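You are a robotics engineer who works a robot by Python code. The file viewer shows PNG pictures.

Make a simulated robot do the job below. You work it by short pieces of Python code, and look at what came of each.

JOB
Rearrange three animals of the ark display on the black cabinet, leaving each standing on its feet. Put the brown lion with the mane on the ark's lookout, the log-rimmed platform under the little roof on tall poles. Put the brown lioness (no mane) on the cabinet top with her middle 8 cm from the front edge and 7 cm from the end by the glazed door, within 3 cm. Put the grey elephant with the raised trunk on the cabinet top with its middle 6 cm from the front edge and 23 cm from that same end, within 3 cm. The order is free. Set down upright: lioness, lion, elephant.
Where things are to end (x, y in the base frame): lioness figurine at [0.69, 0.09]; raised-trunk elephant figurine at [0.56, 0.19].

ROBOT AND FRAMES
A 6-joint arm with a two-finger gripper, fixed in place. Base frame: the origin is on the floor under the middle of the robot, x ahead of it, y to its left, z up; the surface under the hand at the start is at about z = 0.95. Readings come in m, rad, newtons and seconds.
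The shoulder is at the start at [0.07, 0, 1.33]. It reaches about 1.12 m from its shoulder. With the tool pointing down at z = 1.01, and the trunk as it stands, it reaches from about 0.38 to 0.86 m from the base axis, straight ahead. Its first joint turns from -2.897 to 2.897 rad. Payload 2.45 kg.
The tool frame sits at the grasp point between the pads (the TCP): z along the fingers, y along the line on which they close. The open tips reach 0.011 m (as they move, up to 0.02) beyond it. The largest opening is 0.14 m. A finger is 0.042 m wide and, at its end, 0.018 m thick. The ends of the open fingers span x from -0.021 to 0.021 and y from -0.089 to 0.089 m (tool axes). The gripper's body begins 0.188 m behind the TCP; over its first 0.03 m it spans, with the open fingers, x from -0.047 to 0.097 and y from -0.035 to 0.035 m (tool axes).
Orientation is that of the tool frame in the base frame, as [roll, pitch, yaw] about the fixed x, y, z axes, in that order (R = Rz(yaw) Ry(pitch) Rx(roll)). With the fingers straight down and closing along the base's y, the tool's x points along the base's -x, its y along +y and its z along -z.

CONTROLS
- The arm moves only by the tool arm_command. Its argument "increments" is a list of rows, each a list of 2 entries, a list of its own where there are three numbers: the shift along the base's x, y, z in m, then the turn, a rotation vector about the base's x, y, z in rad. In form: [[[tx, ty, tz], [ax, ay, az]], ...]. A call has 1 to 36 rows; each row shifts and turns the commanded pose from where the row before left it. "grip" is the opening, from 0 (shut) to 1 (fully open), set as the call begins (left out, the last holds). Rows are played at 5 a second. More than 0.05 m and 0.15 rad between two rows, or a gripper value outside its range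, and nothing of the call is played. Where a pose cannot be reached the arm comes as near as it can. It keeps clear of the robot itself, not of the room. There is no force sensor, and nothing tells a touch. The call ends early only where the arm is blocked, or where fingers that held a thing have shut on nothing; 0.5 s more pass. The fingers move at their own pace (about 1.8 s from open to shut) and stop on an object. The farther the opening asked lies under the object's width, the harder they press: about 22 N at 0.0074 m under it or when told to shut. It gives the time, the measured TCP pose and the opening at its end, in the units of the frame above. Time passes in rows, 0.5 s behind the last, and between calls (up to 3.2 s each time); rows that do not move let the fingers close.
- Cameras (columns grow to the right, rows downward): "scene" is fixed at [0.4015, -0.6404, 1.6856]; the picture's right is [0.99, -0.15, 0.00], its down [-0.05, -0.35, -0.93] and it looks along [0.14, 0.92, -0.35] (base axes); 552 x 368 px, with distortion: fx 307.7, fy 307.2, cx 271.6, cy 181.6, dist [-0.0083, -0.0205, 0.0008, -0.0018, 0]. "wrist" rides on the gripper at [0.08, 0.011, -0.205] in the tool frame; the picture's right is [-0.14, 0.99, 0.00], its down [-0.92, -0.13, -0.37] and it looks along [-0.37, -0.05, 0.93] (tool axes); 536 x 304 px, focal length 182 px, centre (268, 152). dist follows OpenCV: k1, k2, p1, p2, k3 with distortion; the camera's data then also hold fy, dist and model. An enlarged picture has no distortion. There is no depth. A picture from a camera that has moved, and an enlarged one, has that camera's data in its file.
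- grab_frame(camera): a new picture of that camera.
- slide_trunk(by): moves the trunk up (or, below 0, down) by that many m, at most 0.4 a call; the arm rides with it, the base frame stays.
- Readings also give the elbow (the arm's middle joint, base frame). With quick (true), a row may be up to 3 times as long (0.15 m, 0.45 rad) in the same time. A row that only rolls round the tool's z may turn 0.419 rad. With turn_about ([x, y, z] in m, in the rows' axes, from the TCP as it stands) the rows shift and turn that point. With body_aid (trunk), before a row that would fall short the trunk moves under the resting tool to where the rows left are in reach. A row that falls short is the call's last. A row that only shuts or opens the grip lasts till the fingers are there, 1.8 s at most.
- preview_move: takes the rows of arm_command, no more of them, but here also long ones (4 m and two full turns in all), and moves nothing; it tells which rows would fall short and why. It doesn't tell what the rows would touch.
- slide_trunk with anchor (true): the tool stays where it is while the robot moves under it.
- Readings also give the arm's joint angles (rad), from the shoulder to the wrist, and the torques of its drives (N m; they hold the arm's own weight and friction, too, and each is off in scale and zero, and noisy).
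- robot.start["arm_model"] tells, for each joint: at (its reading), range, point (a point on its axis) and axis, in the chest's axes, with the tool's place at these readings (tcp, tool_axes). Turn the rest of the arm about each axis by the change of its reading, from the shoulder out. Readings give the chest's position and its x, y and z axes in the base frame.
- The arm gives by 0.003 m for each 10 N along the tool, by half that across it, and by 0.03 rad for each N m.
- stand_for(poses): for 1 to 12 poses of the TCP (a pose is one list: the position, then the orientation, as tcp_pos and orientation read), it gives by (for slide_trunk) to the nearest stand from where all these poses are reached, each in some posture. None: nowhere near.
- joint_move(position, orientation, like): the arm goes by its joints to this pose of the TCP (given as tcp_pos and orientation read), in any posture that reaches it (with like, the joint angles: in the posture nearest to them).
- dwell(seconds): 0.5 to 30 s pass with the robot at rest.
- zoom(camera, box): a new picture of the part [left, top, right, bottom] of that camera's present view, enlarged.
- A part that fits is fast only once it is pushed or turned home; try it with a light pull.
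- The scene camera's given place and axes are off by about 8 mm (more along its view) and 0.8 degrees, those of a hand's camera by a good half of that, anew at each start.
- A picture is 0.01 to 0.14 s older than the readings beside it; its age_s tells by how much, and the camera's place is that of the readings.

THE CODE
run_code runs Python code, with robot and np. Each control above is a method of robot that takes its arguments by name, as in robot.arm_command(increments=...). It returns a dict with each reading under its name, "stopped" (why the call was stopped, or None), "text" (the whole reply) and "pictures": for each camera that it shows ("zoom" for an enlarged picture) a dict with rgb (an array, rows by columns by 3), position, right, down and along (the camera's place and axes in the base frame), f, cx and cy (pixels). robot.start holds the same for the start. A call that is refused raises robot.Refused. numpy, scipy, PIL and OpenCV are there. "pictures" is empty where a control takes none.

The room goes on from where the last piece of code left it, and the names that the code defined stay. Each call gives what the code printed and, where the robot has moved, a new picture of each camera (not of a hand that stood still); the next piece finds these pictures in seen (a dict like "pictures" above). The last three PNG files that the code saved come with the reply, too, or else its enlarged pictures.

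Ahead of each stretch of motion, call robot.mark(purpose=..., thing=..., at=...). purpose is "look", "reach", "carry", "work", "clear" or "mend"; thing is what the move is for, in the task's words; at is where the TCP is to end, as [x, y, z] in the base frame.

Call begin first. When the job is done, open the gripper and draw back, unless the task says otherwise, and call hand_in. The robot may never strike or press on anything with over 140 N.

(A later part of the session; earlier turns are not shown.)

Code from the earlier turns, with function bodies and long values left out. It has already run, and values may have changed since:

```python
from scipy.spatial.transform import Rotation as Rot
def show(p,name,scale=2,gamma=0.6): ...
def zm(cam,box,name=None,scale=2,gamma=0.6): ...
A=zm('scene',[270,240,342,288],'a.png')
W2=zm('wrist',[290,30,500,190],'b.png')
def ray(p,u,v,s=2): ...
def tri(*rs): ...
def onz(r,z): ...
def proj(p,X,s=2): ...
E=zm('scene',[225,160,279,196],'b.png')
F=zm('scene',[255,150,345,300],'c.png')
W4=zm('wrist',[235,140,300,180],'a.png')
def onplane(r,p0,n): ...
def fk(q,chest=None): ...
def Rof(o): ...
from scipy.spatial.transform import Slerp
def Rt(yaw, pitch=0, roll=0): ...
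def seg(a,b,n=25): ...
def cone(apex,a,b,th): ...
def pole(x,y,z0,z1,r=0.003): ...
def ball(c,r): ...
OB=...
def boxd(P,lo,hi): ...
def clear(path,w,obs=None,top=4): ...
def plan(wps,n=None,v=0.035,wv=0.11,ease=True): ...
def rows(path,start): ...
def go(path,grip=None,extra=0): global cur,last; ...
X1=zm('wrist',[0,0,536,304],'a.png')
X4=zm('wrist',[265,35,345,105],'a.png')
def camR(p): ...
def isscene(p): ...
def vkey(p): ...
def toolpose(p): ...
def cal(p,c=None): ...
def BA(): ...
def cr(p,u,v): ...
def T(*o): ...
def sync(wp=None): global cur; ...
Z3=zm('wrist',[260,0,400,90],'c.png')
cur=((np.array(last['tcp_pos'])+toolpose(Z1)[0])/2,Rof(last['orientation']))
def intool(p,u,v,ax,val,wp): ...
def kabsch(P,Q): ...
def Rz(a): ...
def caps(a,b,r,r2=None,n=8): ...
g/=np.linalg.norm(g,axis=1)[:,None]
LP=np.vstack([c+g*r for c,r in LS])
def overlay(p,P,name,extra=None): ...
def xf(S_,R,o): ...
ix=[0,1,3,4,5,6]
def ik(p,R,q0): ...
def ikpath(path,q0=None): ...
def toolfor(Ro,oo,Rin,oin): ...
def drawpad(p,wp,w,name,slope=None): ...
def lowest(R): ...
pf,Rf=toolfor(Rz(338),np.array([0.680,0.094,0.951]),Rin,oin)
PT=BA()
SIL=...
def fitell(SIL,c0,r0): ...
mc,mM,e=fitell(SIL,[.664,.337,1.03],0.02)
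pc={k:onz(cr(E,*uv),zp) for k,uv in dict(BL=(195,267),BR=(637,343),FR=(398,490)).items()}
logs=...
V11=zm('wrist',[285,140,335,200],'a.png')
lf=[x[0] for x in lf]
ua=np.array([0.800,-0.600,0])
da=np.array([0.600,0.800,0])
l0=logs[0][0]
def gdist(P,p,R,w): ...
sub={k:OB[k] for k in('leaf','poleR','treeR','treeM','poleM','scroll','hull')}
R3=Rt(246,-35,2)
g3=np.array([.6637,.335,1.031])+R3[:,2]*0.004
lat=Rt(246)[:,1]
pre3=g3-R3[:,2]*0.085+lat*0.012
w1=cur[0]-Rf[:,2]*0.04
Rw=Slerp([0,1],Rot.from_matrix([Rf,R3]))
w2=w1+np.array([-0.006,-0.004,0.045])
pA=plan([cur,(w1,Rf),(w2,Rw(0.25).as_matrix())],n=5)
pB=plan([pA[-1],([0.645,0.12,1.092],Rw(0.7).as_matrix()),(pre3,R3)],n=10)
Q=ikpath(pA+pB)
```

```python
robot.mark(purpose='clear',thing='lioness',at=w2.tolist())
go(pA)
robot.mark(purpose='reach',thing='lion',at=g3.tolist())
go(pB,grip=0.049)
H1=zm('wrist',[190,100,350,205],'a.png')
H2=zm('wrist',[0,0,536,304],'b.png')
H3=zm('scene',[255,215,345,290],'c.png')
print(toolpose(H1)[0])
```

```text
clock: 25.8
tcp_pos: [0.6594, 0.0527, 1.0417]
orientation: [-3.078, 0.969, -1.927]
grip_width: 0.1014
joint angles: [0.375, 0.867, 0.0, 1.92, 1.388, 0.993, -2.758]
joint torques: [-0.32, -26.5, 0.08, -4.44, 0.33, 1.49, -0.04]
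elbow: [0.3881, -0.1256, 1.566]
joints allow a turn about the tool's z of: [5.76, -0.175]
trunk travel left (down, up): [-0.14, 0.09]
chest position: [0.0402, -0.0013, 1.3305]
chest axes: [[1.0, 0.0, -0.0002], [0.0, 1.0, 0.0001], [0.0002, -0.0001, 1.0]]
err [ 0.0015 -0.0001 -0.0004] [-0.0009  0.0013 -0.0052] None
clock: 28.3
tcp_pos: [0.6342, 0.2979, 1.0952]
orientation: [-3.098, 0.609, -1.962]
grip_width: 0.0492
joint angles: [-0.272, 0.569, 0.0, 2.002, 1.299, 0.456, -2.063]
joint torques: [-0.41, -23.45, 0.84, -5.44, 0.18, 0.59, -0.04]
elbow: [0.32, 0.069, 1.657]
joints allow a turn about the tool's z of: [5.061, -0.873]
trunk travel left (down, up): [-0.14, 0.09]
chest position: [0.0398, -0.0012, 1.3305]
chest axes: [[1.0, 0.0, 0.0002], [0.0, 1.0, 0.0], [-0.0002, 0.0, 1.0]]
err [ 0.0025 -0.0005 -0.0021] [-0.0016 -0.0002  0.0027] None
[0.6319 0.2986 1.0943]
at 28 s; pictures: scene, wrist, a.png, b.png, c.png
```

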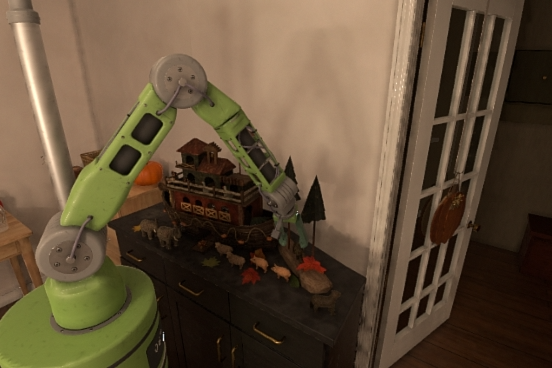

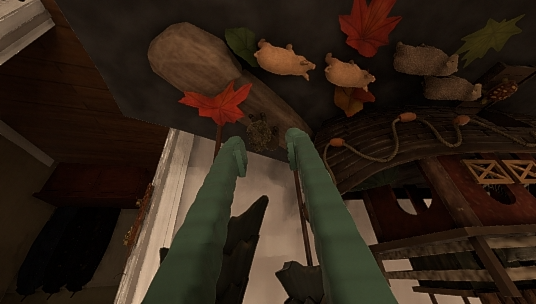

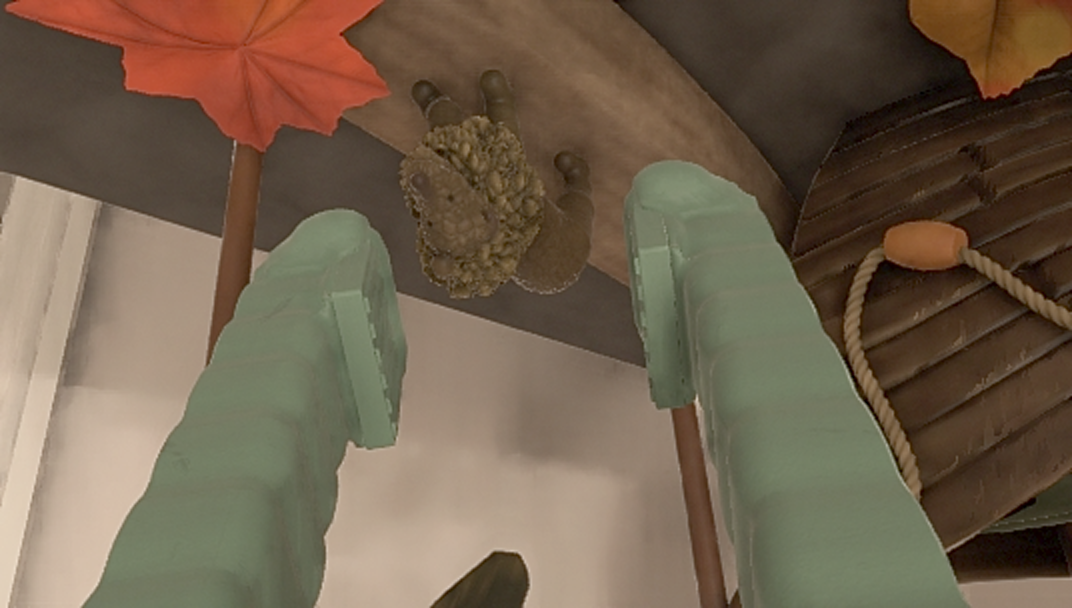

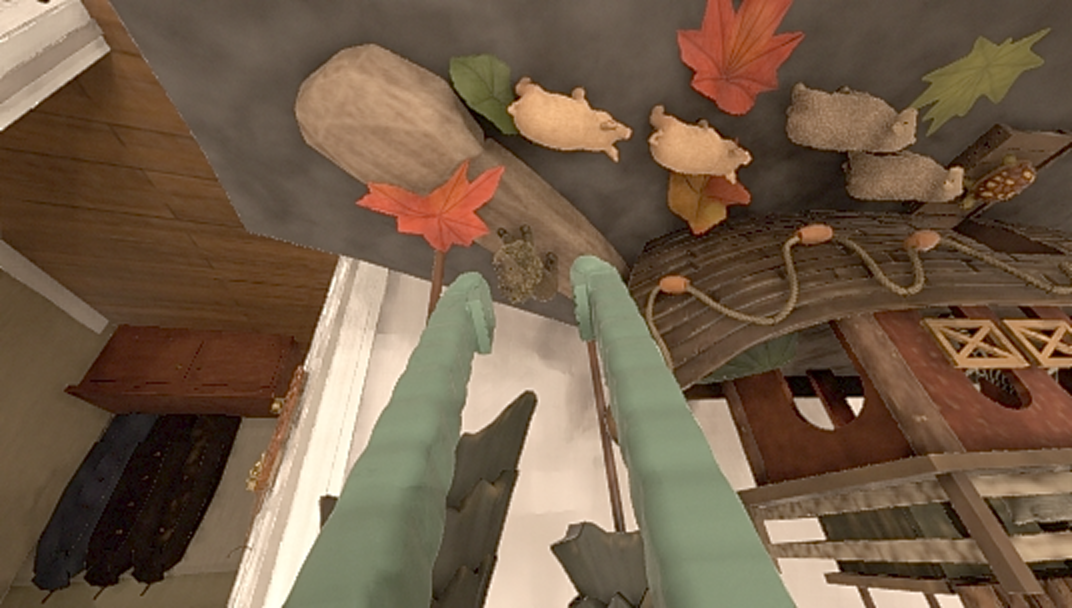

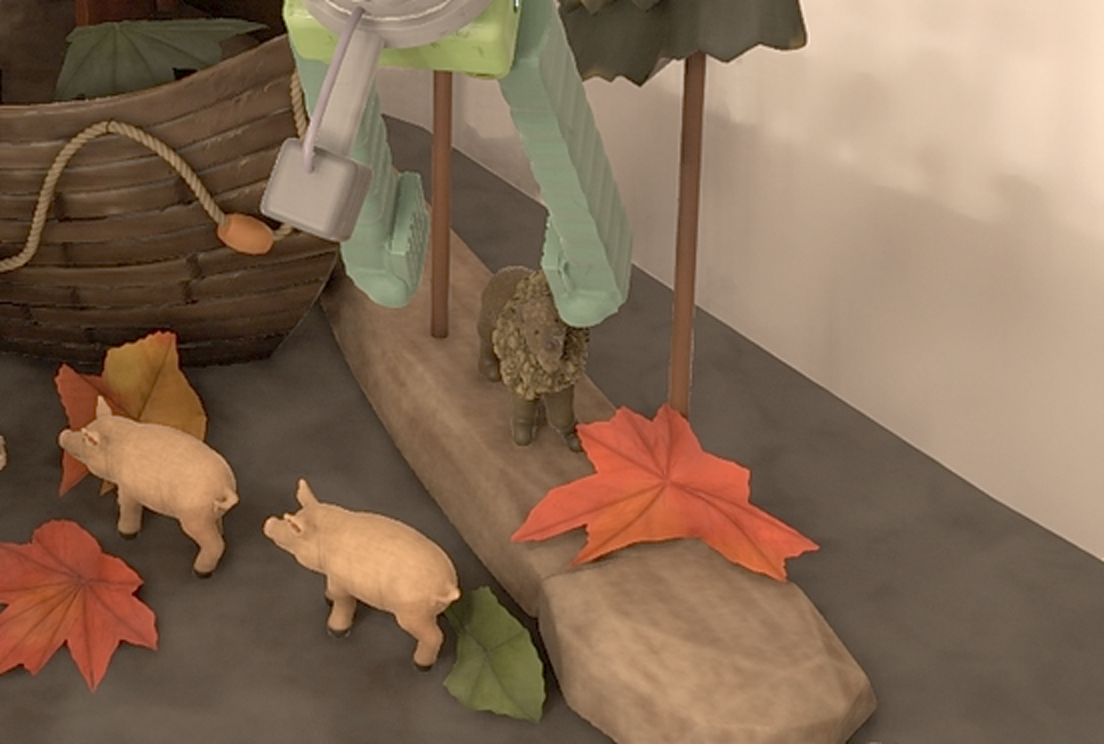

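```python
H4=zm('wrist',[230,105,300,158],'a.png')
print('nose',proj(cal(H1),PT['lion nose']),'leaf',[proj(cal(H1),x) for x in lf])
t,R=toolpose(H1)
def tf(P): return R.T@(P-t)
print('mc',tf(mc),'g3',tf(g3))
zz=tf(mc)[2]
for uv in [(401,175),(415,235),(425,275),(460,297),(505,280),(535,235),(544,200),(520,145),(480,116),(430,135)]: print(uv,intool(H1,*uv,2,zz,H1))
for uv in [(262,170),(250,280),(232,170)]:
    P=onplane(cr(H1,*uv),[.7052,.2935,1],Rt(246)[:,0]);print('pole',P,tf(P))
print('toes',T((H1,424,92),(X4,525,412),(H3,578,443)),T((H1,492,81),(H3,524,436),(W4,580,236)),T((H1,567,162),(W4,745,207)))
print('body',T((H1,556,255),(W4,738,298),(A,392,85)))
SIL.append((H1,[(401,175),(415,235),(425,275),(460,297),(505,280),(535,235),(544,200),(520,145),(480,116),(430,135)]))
SIL.append((V11,[(585,322),(563,375),(575,440),(595,490),(625,515)]))
mc,mM,e=fitell(SIL,[.664,.337,1.03],0.02);print(mc,tf(mc),np.linalg.eigh(mM),e)
n=R[:,1];c=mM@mM@n/np.linalg.norm(mM@n);print('width',2*np.linalg.norm(mM@n),'contact',R.T@c)
```

```text
nose [416.9442 180.3508] leaf [array([259.239 , 153.5368]), array([327.052, 139.546]), array([388.0551,  99.444 ]), array([123.9485,  93.6542]), array([241.8205,  51.539 ])]
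mc [ 0.0003 -0.0123  0.0804] g3 [-0.0013 -0.0122  0.0827]
(401, 175) [ 0.0113 -0.028   0.0804]
(415, 235) [-0.006  -0.0274  0.0804]
(425, 275) [-0.018  -0.0268  0.0804]
(460, 297) [-0.0261 -0.0181  0.0804]
(505, 280) [-0.0229 -0.0047  0.0804]
(535, 235) [-0.011   0.0055  0.0804]
(544, 200) [-0.0014  0.0094  0.0804]
(520, 145) [0.0147 0.0052 0.0804]
(480, 116) [ 0.024  -0.0042  0.0804]
(430, 135) [ 0.021  -0.0183  0.0804]
pole [0.7014 0.2952 1.0259] [ 0.02   -0.0626  0.0722]
pole [0.7014 0.2952 1.0612] [-0.0002 -0.0639  0.0433]
pole [0.7089 0.2918 1.0246] [ 0.0209 -0.0708  0.0735]
toes (array([0.678 , 0.3346, 0.978 ]), np.float64(0.0009)) (array([0.6583, 0.3428, 0.978 ]), np.float64(0.001)) (array([0.6559, 0.3866, 0.9791]), np.float64(0.0005))
body (array([0.6617, 0.3811, 1.018 ]), np.float64(0.0026))
[0.6634 0.3356 1.028 ] [ 0.0001 -0.0116  0.0814] EighResult(eigenvalues=array([0.0182, 0.0235, 0.0288]), eigenvectors=array([[ 0.9578,  0.2845, -0.0415],
       [-0.255 ,  0.7736, -0.5801],
       [-0.1329,  0.5662,  0.8135]])) 0.00385102380382123
width 0.03768264898039268 contact [-0.0003  0.0188  0.0058]
at 28 s; pictures: a.png
```

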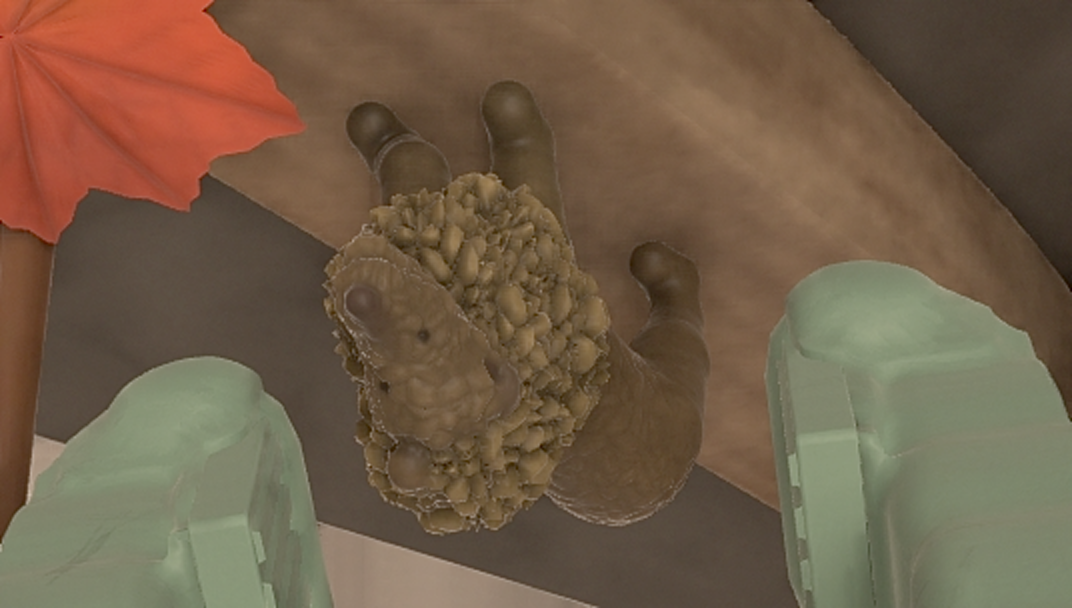

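```python
g3=t+R@np.array([-0.002,-0.0098,0.0865]);print(g3)
path=plan([cur,(g3-R3[:,2]*0.05+lat*0.001,R3),(g3,R3)],n=8)
sub={k:OB[k] for k in('leaf','poleR','treeR','treeM','poleM','scroll','hull')}
sub['mane']=mc+g@mM+R[:,1]*0.0015
sub['lbody']=np.vstack([c+g*r for c,r in caps([.6645,.381,1.015],[.666,.350,1.015],.0135)])
print(clear(plan([cur,(g3-R3[:,2]*0.05+lat*0.001,R3),(g3,R3)],n=24),0.049,sub,top=8))
robot.mark(purpose='reach',thing='lion',at=g3.tolist())
go(path)
H5=zm('wrist',[190,100,350,205],'a.png')
H6=zm('scene',[265,225,335,280],'b.png')
print(toolpose(H5)[0])
```

```text
[0.6637 0.3405 1.0249]
[((0.0044, 17), ('leaf', 'tip')), ((0.0046, 23), ('mane', 'pad')), ((0.0055, 23), ('lbody', 'tip')), ((0.006, 15), ('poleR', 'fing')), ((0.0068, 20), ('mane', 'tip')), ((0.0076, 23), ('mane', 'fing')), ((0.0077, 23), ('lbody', 'pad')), ((0.0088, 13), ('poleR', 'tip'))]
clock: 30.3
tcp_pos: [0.6651, 0.3427, 1.0253]
orientation: [-3.098, 0.61, -1.961]
grip_width: 0.0492
joint angles: [-0.332, 0.766, 0.0, 1.859, 1.454, 0.415, -2.178]
joint torques: [-0.44, -27.12, 0.69, -5.94, 0.23, 0.57, -0.04]
elbow: [0.3675, 0.1039, 1.5994]
joints allow a turn about the tool's z of: [5.236, -0.873]
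trunk travel left (down, up): [-0.14, 0.09]
chest position: [0.0398, -0.0014, 1.3305]
chest axes: [[1.0, 0.0, 0.0002], [0.0, 1.0, 0.0002], [-0.0002, -0.0002, 1.0]]
err [0.0014 0.0022 0.0004] [-0.0007 -0.0006  0.0037] None
[0.6635 0.3411 1.0257]
at 30 s; pictures: scene, wrist, a.png, b.png
```

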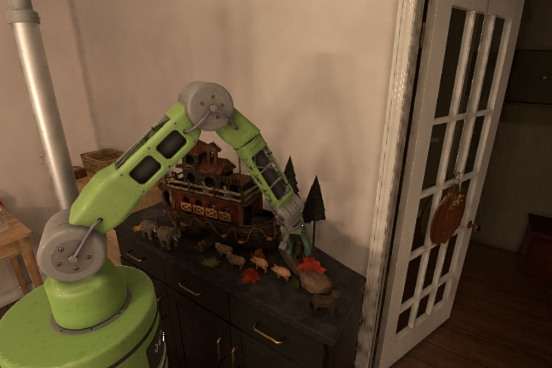

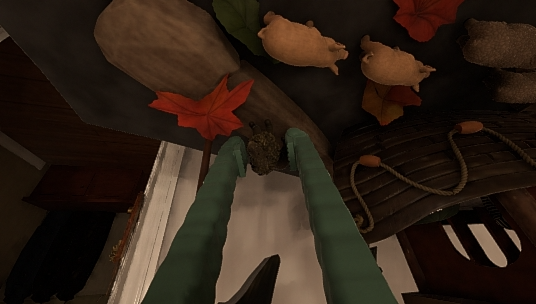

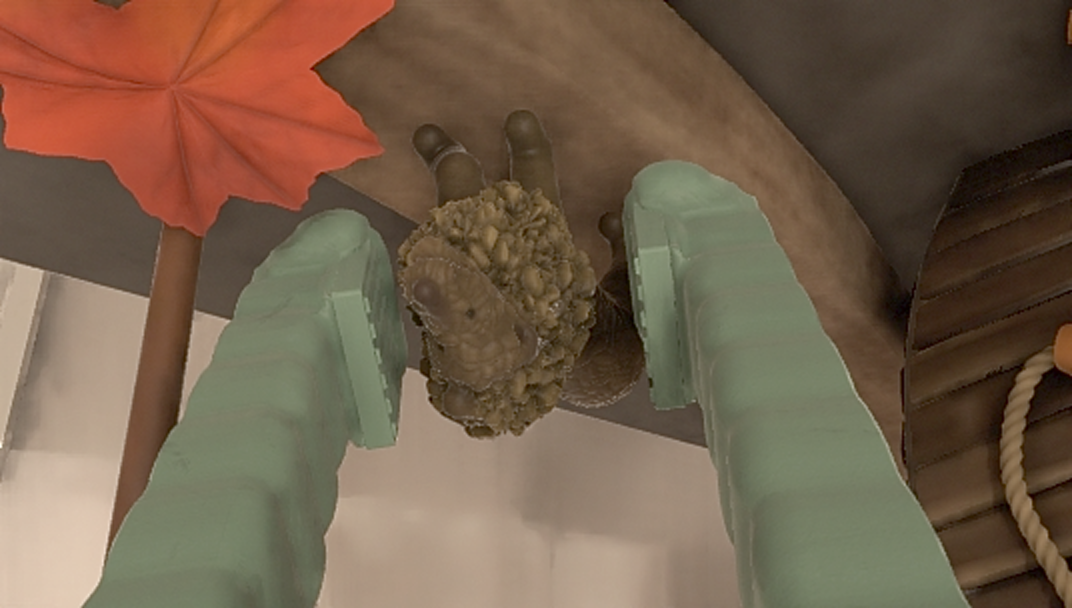

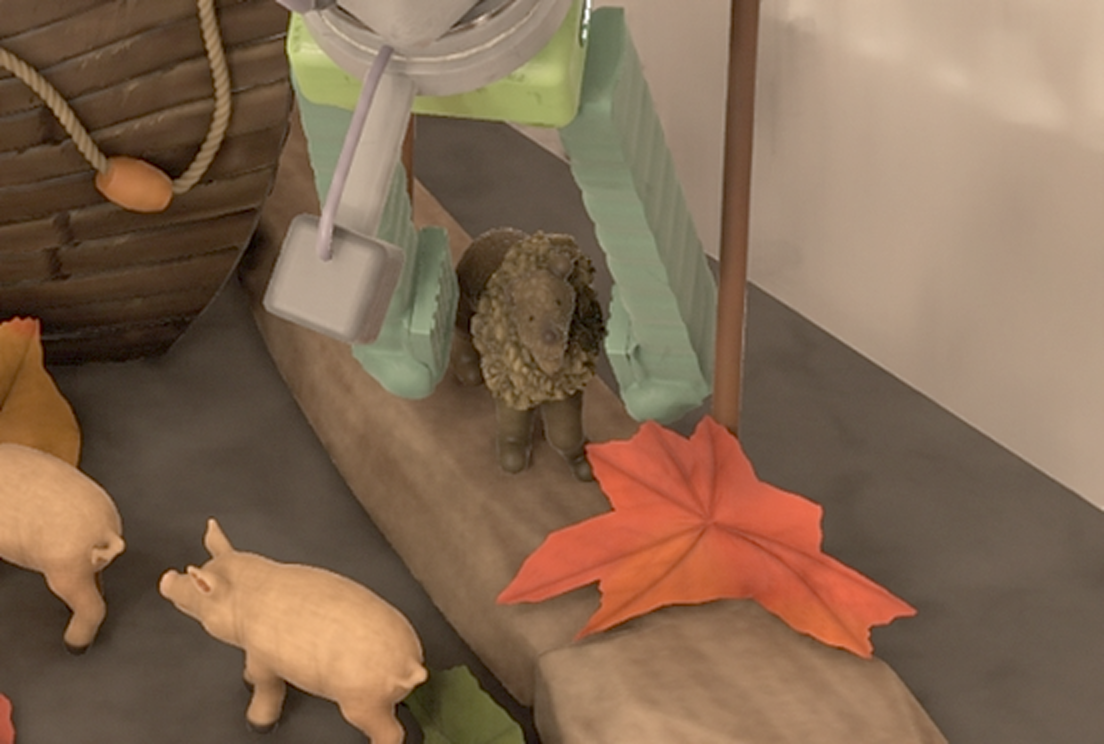

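```python
g3=g3-lat*0.0016
robot.mark(purpose='reach',thing='lion',at=g3.tolist())
go([(g3,R3)],grip=0.024,extra=6)
H7=zm('wrist',[190,100,350,205],'a.png')
H8=zm('scene',[265,225,335,280],'b.png')
print(toolpose(H7)[0])
```

```text
clock: 31.7
tcp_pos: [0.6654, 0.3414, 1.0259]
orientation: [-3.099, 0.61, -1.963]
grip_width: 0.0339
joint angles: [-0.33, 0.768, 0.0, 1.855, 1.449, 0.417, -2.175]
joint torques: [-0.75, -26.88, 0.72, -5.64, 0.17, 0.6, -0.05]
elbow: [0.37, 0.1048, 1.5993]
joints allow a turn about the tool's z of: [5.236, -0.873]
trunk travel left (down, up): [-0.14, 0.09]
chest position: [0.04, -0.0012, 1.3305]
chest axes: [[1.0, 0.0, 0.0], [0.0, 1.0, 0.0], [0.0, 0.0, 1.0]]
err [0.0002 0.0015 0.001 ] [-0.0004  0.0002  0.0023] None
[0.6648 0.3409 1.0241]
at 32 s; pictures: scene, wrist, a.png, b.png
```

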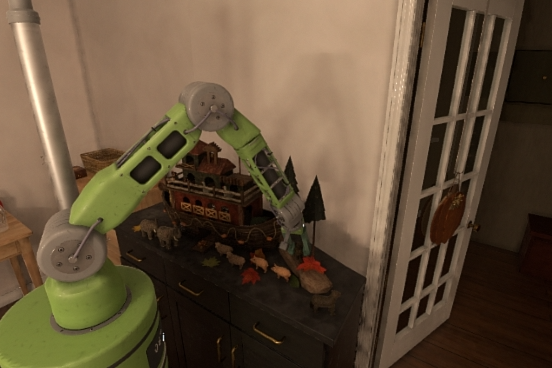

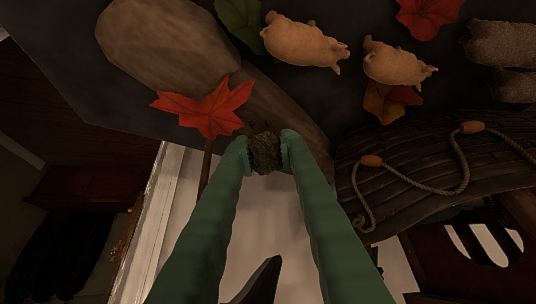

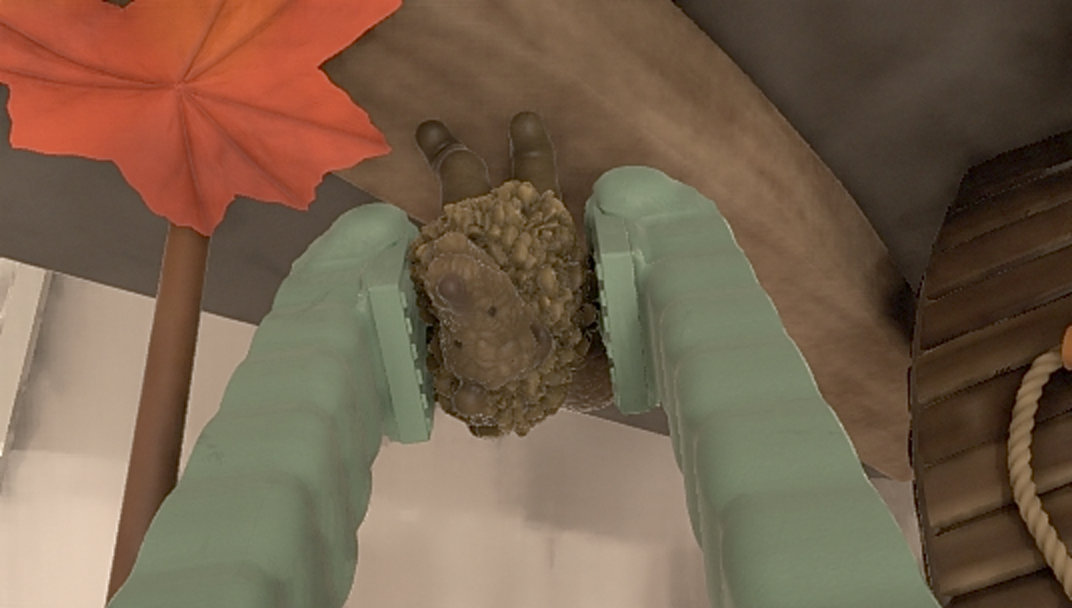

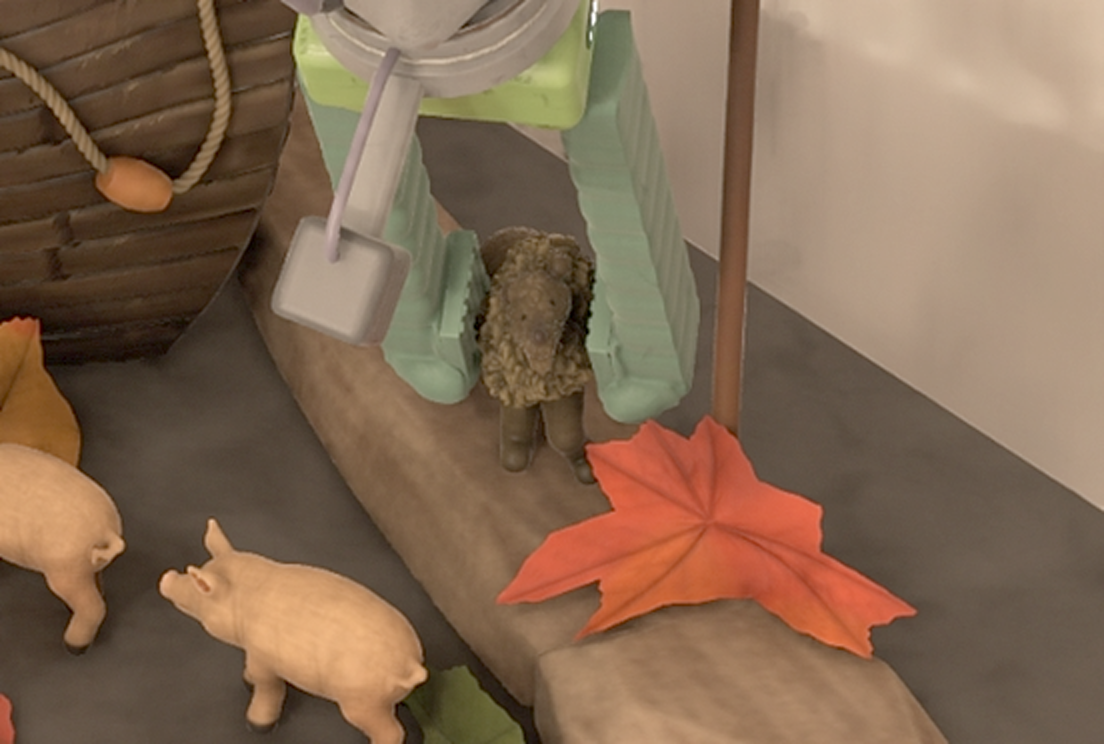

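```python
tg3,Rg3=toolpose(H7);tg3=(tg3+np.array(last['tcp_pos']))/2
K0={'nose':PT['lion nose'],'FL':np.array([0.678,0.3346,0.978]),'FR':np.array([0.6583,0.3428,0.978]),'earL':np.array([0.6671,0.3263,1.0536]),'HR':np.array([0.6559,0.3866,0.979])}
K1={'nose':T((H7,451,289),(H8,537,333)),'FL':T((H7,432,134),(H8,587,473)),'FR':T((H7,527,127),(H8,515,459)),'earL':T((H7,469,400),(H8,551,260))}
print(K1)
ks=list(K1);Rk,tk,res=kabsch([K0[k] for k in ks],[K1[k][0] for k in ks]);print(np.degrees(Rot.from_matrix(Rk).as_rotvec()),res)
tl3=np.array([0.452,0.542,1.299])
path=plan([cur,(g3+[-0.006,0,0.016],R3),(g3+[-0.035,-0.004,0.03],R3)],n=5)
print(clear(path,0.034,top=4))
robot.mark(purpose='carry',thing='lion',at=tl3.tolist())
go(path)
H9=zm('wrist',[190,100,350,205],'a.png')
H10=zm('scene',[255,220,325,275],'b.png')
```

```text
{'nose': (array([0.6539, 0.3035, 1.046 ]), np.float64(0.0011)), 'FL': (array([0.6767, 0.3314, 0.9789]), np.float64(0.001)), 'FR': (array([0.6576, 0.3405, 0.9797]), np.float64(0.0011)), 'earL': (array([0.6631, 0.3236, 1.055 ]), np.float64(0.0016))}
[-0.7114 -1.1404 -2.9401] [0.002  0.0005 0.0008 0.0015]
[((0.0123, 0), ('leaf', 'tip')), ((0.0136, 0), ('leaf', 'fing')), ((0.015, 0), ('leaf', 'pad')), ((0.0153, 0), ('poleR', 'fing'))]
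clock: 33.1
tcp_pos: [0.6293, 0.3352, 1.0549]
orientation: [-3.097, 0.611, -1.961]
grip_width: 0.0339
joint angles: [-0.346, 0.663, 0.0, 1.977, 1.499, 0.407, -2.215]
joint torques: [-0.08, -25.15, 0.41, -6.25, 0.24, 0.86, -0.07]
elbow: [0.3401, 0.0971, 1.6322]
joints allow a turn about the tool's z of: [5.236, -0.698]
trunk travel left (down, up): [-0.14, 0.09]
chest position: [0.0402, -0.0012, 1.3305]
chest axes: [[1.0, 0.0, -0.0001], [0.0, 1.0, 0.0], [0.0001, 0.0, 1.0]]
err [-0.0009 -0.0007 -0.    ] [-0.0001 -0.0017  0.0031] None
at 33 s; pictures: scene, wrist, a.png, b.png
```

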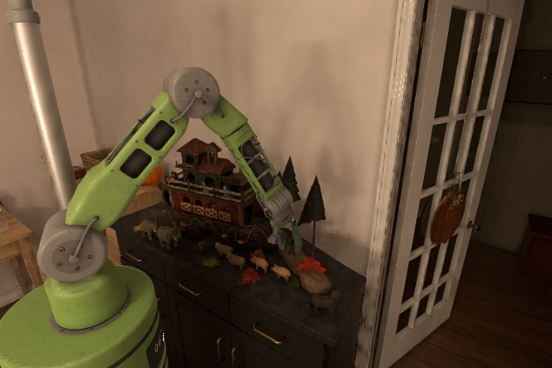

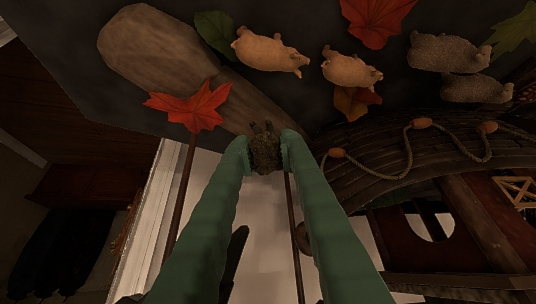

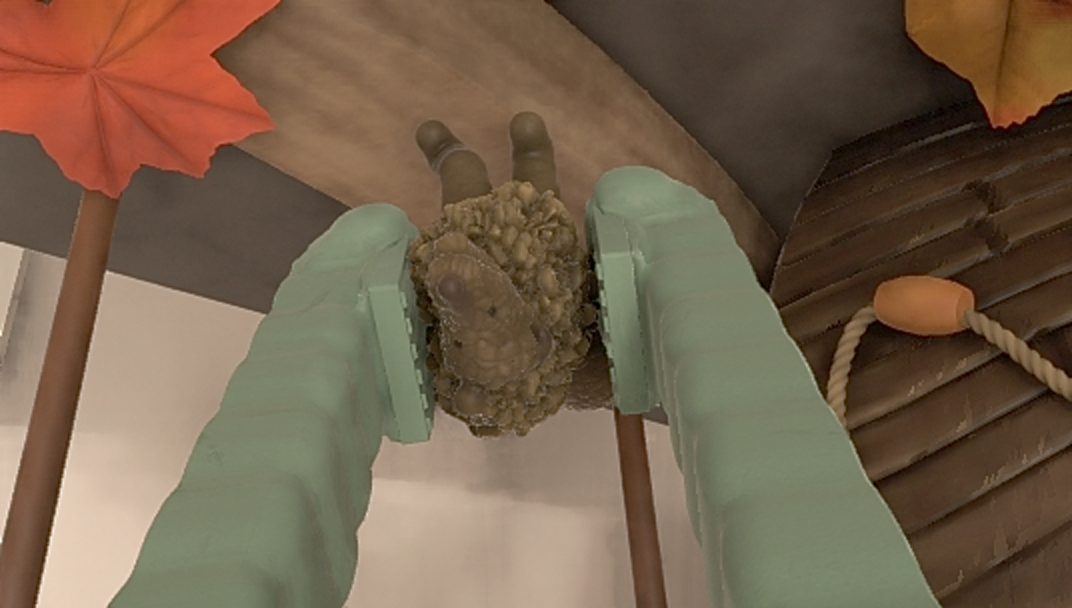

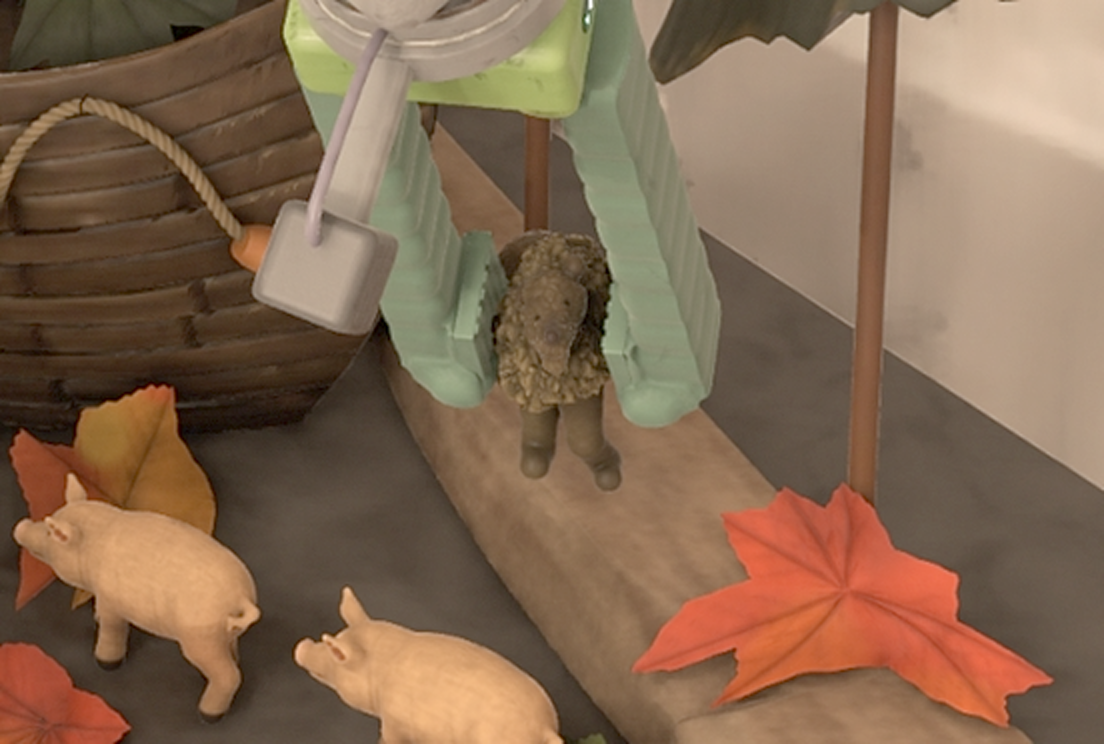

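```python
LI=caps([.6645,.381,1.015],[.666,.350,1.015],.0135)+caps([.6635,.338,1.038],[.663,.329,1.02],.019,.018)+caps([.659,.324,1.044],[.6572,.305,1.042],.010,.005)\
+caps([.658,.349,1.01],[.6583,.345,.979],.007,.005)+caps([.673,.347,1.01],[.678,.336,.979],.007,.005)+caps([.657,.386,1.01],[.656,.391,.979],.007,.005)+caps([.672,.383,1.01],[.676,.38,.979],.007,.005)+caps([.667,.395,1.02],[.667,.401,.99],.003)
piv=np.array([.664,.336,1.0]);Rq=Rz(-5.5)
LIH=[(R3.T@(Rq@(c-piv)+piv+[-0.001,-0.002,0]-g3),r) for c,r in LI]
from scipy.spatial import cKDTree
def objclear(path,SH,obs=None,top=4):
    res=[]
    Cc=np.array([c for c,r in SH]);rr=np.array([r for c,r in SH])
    for k,P in (obs or OB).items():
        tr=cKDTree(P);d=[(tr.query(Cc@R.T+p)[0]-rr).min() for p,R in path];res.append((round(float(min(d)),4),int(np.argmin(d)),k))
    return sorted(res)[:top]
OB['rail']=np.vstack([seg([.462,.428,1.247],[.2,.625,1.247],60),seg([.462,.428,1.247],[.57,.572,1.247],40),seg([.4704,.419,1.19],[.2,.622,1.19],60),seg([.4704,.419,1.19],[.585,.572,1.19],60)])
print('hull',T((H2,673,285),(H3,245,233)),T((H2,812,234),(F,260,456)),T((H3,108,127),(H2,760,323)))
R4=Rz(-15)@R3;t4=l0-0.039*ua+0.031*da;t4[2]=1.299;print(t4)
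wps=[cur,([0.585,0.31,1.10],R3),([0.535,0.33,1.24],R3),([0.485,0.43,1.345],Rz(-5)@R3),(t4+[0,-0.003,0.045],R4)]
path=plan(wps,v=0.032)
fine=plan(wps,n=80)+plan([path[-1],(t4,R4)],n=10)
print(len(path),clear(fine,0.034),objclear(fine,LIH,top=6))
print(clear([(t4,R4)],0.056))
Q=ikpath(path+[(t4,R4)]);print(Q[:,ix])
print(robot.preview_move(increments=rows(path+[(t4,R4)],cur))['text'])
```

```text
hull (array([0.5605, 0.4197, 1.0345]), np.float64(0.0004)) (array([0.4492, 0.4475, 1.0134]), np.float64(0.0005)) (array([0.5094, 0.4499, 1.0734]), np.float64(0.0012))
[0.4523 0.5351 1.299 ]
19 [((0.013, 89), ('logs', 'tip')), ((0.0172, 89), ('logs', 'pad')), ((0.0181, 89), ('logs', 'fing')), ((0.0223, 89), ('eave', 'fing'))] [(0.0069, 89, 'logs'), (0.0126, 89, 'lpoles'), (0.0215, 0, 'poleM'), (0.0313, 0, 'leaf'), (0.0332, 89, 'eave'), (0.0357, 49, 'rail')]
[((0.0111, 0), ('eave', 'fing')), ((0.0124, 0), ('logs', 'tip')), ((0.0131, 0), ('eave', 'tip')), ((0.0172, 0), ('logs', 'pad'))]
[[-0.3413  0.6293  2.0154  1.5084  0.4081 -2.2255]
 [-0.333   0.5866  2.0616  1.5098  0.4118 -2.235 ]
 [-0.327   0.5359  2.1074  1.4938  0.415  -2.2233]
 [-0.3309  0.4813  2.1409  1.4491  0.4152 -2.1708]
 [-0.3411  0.4192  2.1624  1.3652  0.4166 -2.0694]
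 [-0.3547  0.3505  2.1728  1.2461  0.4246 -1.9267]
 [-0.3717  0.2806  2.172   1.1098  0.4422 -1.7616]
 [-0.3924  0.2153  2.163   0.9794  0.4678 -1.5993]
 [-0.418   0.1576  2.1526  0.8713  0.4926 -1.4552]
 [-0.4637  0.1036  2.1338  0.754   0.5073 -1.2746]
 [-0.5251  0.0629  2.0971  0.6264  0.5259 -1.0742]
 [-0.594   0.0413  2.0526  0.5068  0.5422 -0.8821]
 [-0.6625  0.0383  2.0125  0.4052  0.5479 -0.7153]
 [-0.7272  0.0493  1.9883  0.3166  0.533  -0.5661]
 [-0.7969  0.0673  1.9672  0.196   0.5104 -0.3688]
 [-0.8603  0.0917  1.9382  0.0766  0.5024 -0.1804]
 [-0.9146  0.1191  1.905  -0.0285  0.5062 -0.016 ]
 [-0.9585  0.1461  1.872  -0.1119  0.517   0.1156]
 [-0.9912  0.1693  1.843  -0.1718  0.5297  0.2118]
 [-0.9947  0.2163  1.9065 -0.2175  0.4218  0.265 ]]
every row is in reach
at 33 s; pictures: scene, wrist
```

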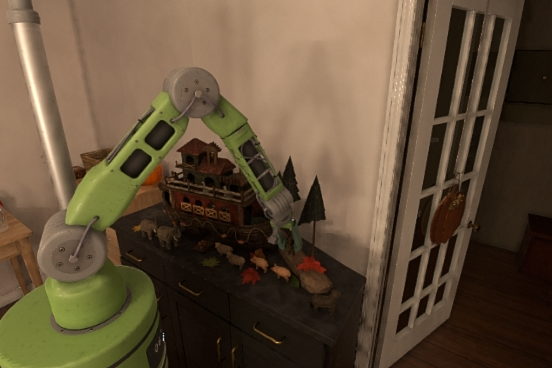

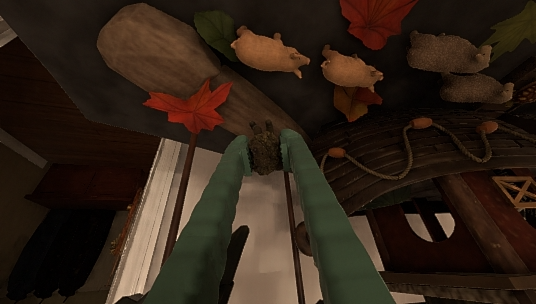

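```python
robot.mark(purpose='carry',thing='lion',at=t4.tolist())
go(path)
J1=zm('wrist',[170,75,380,205],'a.png')
J2=zm('scene',[205,125,285,195],'b.png')
J3=zm('wrist',[0,0,536,304],'c.png')
print(toolpose(J1)[0])
```

```text
clock: 37.4
tcp_pos: [0.4545, 0.5344, 1.3468]
orientation: [-3.097, 0.608, -2.22]
grip_width: 0.0339
joint angles: [-0.986, 0.169, 0.0, 1.836, -0.157, 0.536, 0.187]
joint torques: [-0.39, -18.64, 0.77, -9.78, -0.36, -0.94, 0.01]
elbow: [0.1315, 0.087, 1.7322]
joints allow a turn about the tool's z of: [2.793, -3.142]
trunk travel left (down, up): [-0.14, 0.09]
chest position: [0.0402, -0.0012, 1.3305]
chest axes: [[1.0, 0.0, -0.0002], [0.0, 1.0, 0.0], [0.0002, 0.0, 1.0]]
err [0.0022 0.0023 0.0028] [-0.0029  0.0002  0.0059] None
[0.4525 0.5335 1.3436]
at 37 s; pictures: scene, wrist, a.png, b.png, c.png
```

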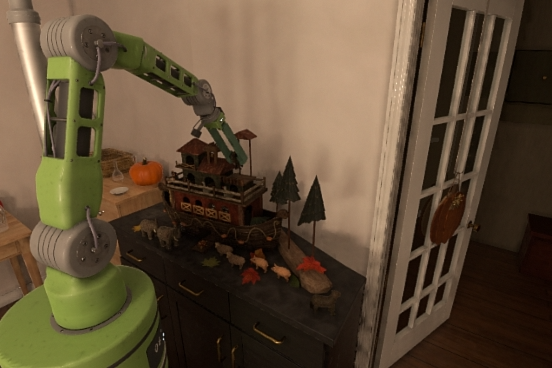

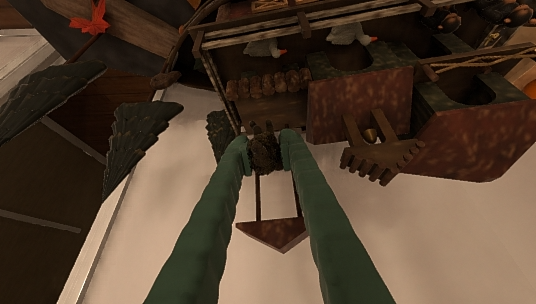

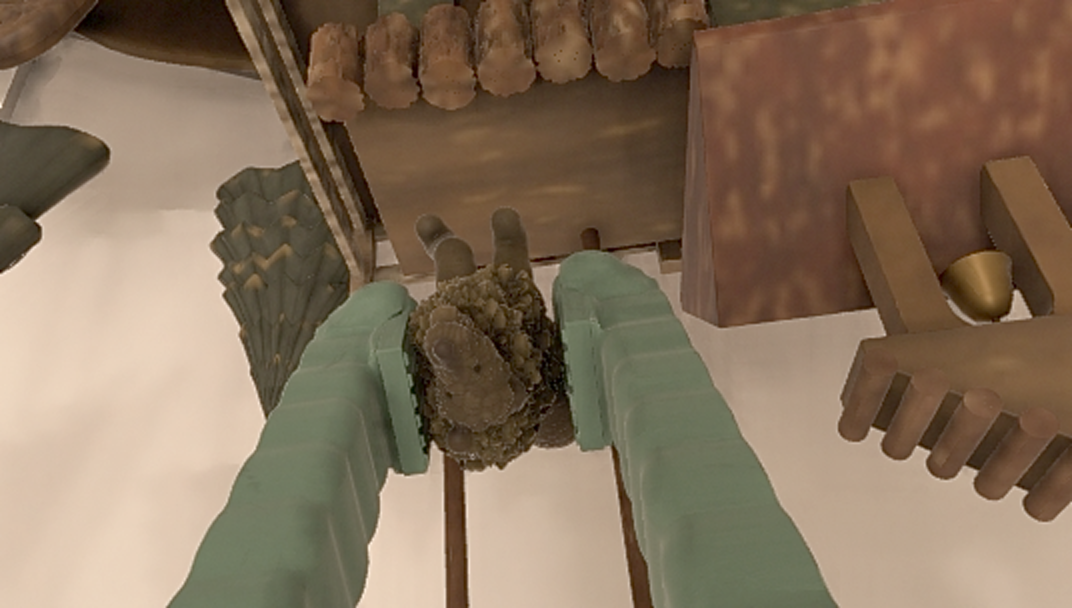

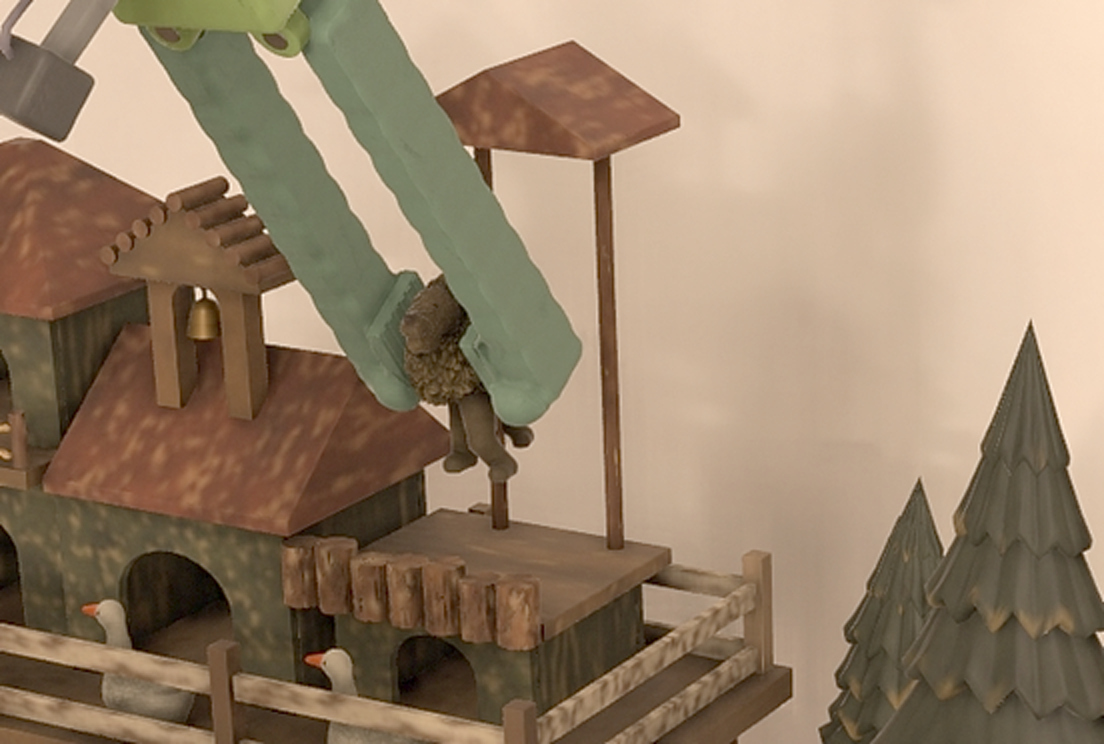

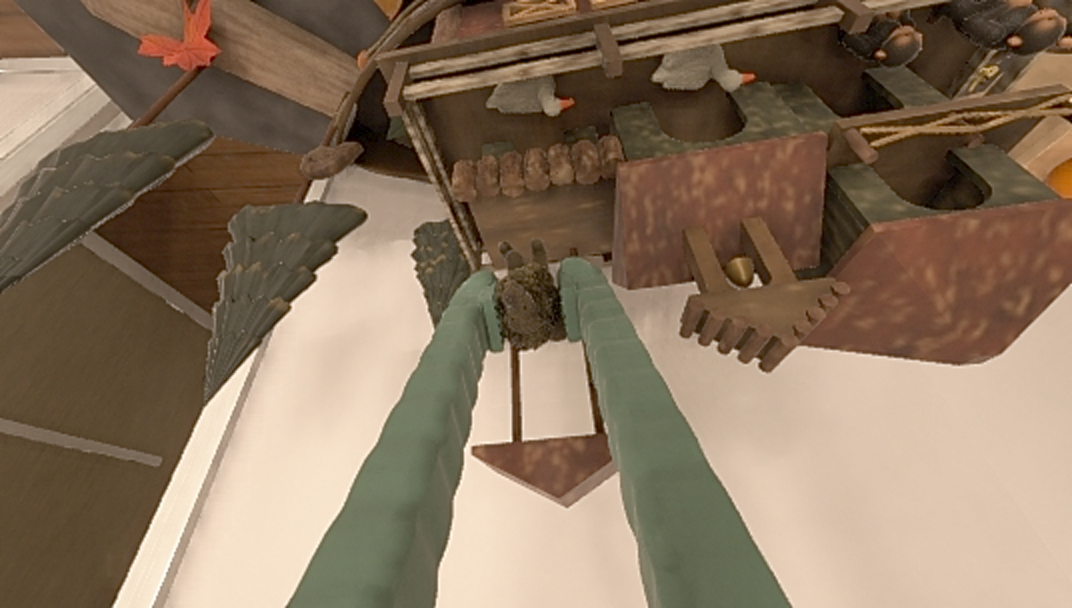

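```python
J4=zm('scene',[226,155,266,185],'a.png')
J5=zm('wrist',[190,100,350,205],'b.png')
t,R=toolpose(J1)
overlay(J4,xf(LIH,R,t),'c.png')
print('BR corner',T((J2,671,548),(J1,404,275),(W2,408,405)),T((J2,671,548),(J1,404,275)),'poleL',T((J2,500,526),(J1,590,234),(W2,487,287)))
print('toes',T((J2,500,472),(J1,428,225)),T((J2,452,464),(J1,505,219)),'log0',T((E,343,398),(J1,335,101)))
print('ridge',proj(cal(J1),PT['ridge']))
```

```text
BR corner (array([0.5308, 0.5666, 1.2479]), np.float64(0.0021)) (array([0.5306, 0.5684, 1.2474]), np.float64(0.0013)) poleL (array([0.4668, 0.6062, 1.2478]), np.float64(0.0017))
toes (array([0.4622, 0.5214, 1.2984]), np.float64(0.0016)) (array([0.4455, 0.5353, 1.2986]), np.float64(0.001)) log0 (array([0.4655, 0.4907, 1.2679]), np.float64(0.0013))
ridge [724.4759 334.1862]
at 37 s; pictures: a.png, b.png, c.png
```

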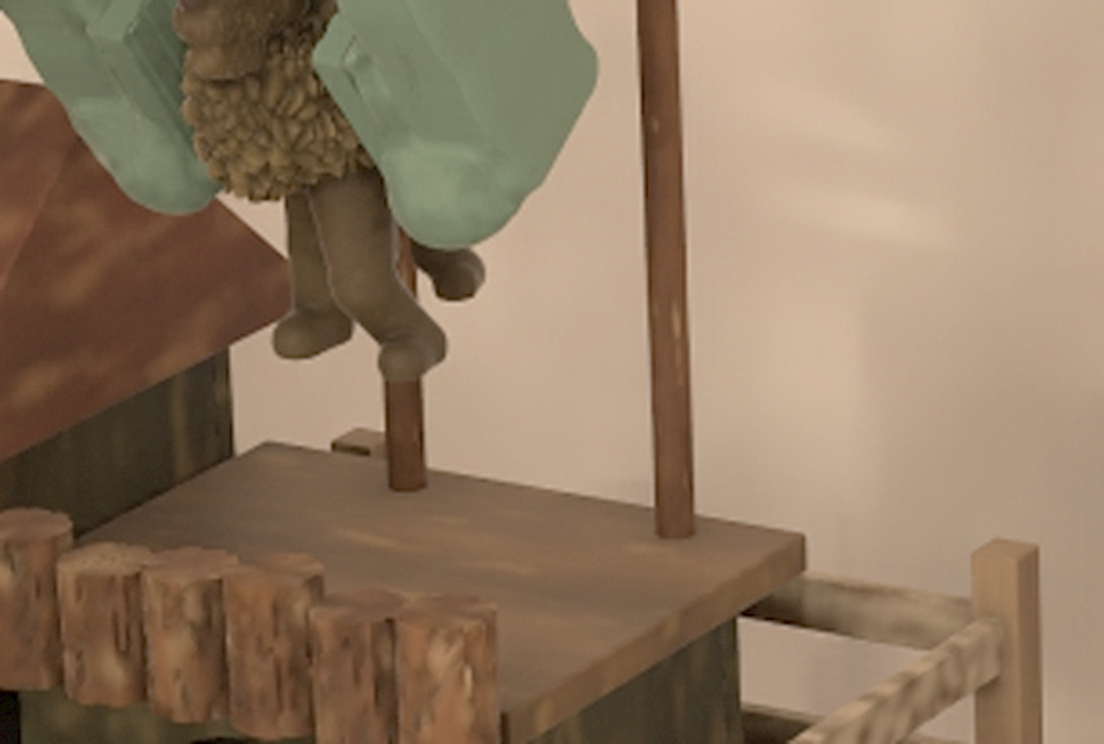

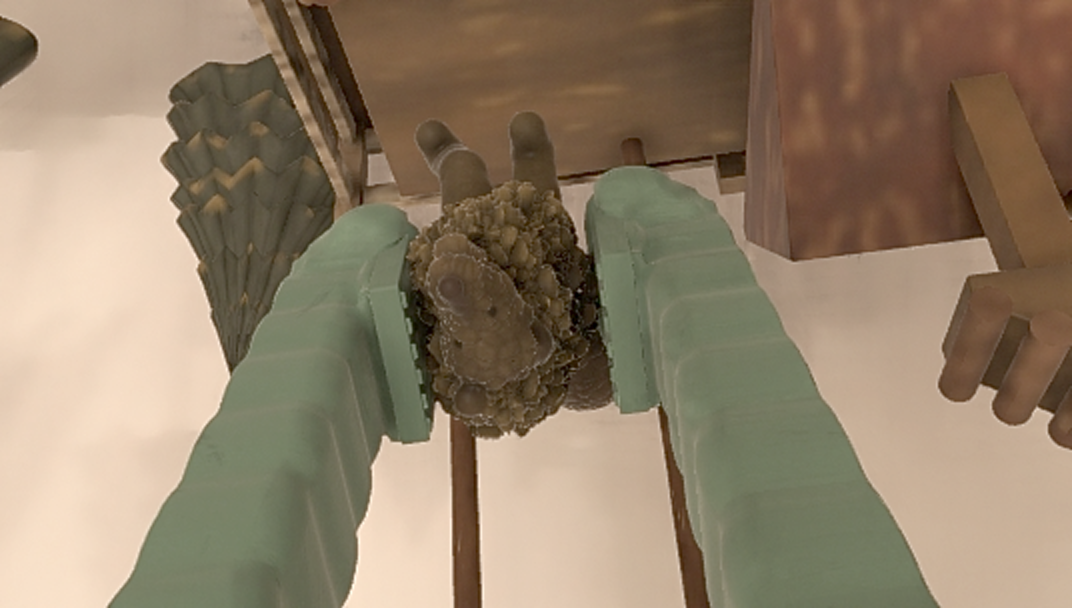

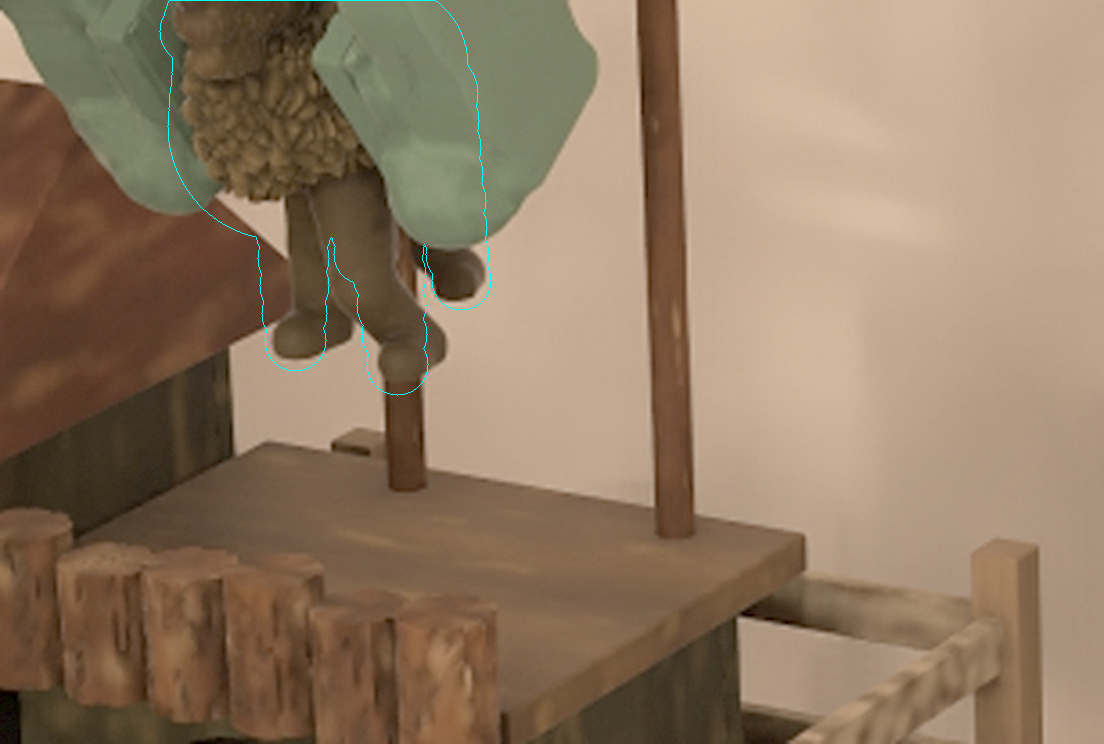

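```python
t4=np.array([0.4520,0.5350,1.2975])
robot.mark(purpose='carry',thing='lion',at=t4.tolist())
go(plan([cur,(t4+[0,0,0.006],R4)],n=4)+plan([(t4+[0,0,0.006],R4),(t4,R4)],n=2))
J6=zm('scene',[226,155,266,185],'a.png')
J7=zm('wrist',[190,100,350,205],'b.png')
print(toolpose(J7)[0])
```

```text
clock: 39.0
tcp_pos: [0.4536, 0.5329, 1.2985]
orientation: [-3.099, 0.609, -2.23]
grip_width: 0.0339
joint angles: [-0.991, 0.211, 0.0, 1.913, -0.215, 0.421, 0.26]
joint torques: [-0.88, -19.19, 0.66, -9.47, -0.18, -0.86, -0.12]
elbow: [0.14, 0.1065, 1.7294]
joints allow a turn about the tool's z of: [2.793, -3.142]
trunk travel left (down, up): [-0.14, 0.09]
chest position: [0.0402, -0.0009, 1.3305]
chest axes: [[1.0, 0.0, -0.0002], [0.0, 1.0, -0.0002], [0.0002, 0.0002, 1.0]]
err [ 0.0016 -0.0021  0.001 ] [-0.0011  0.0009 -0.003 ] None
[0.4523 0.5339 1.2981]
at 39 s; pictures: scene, wrist, a.png, b.png
```

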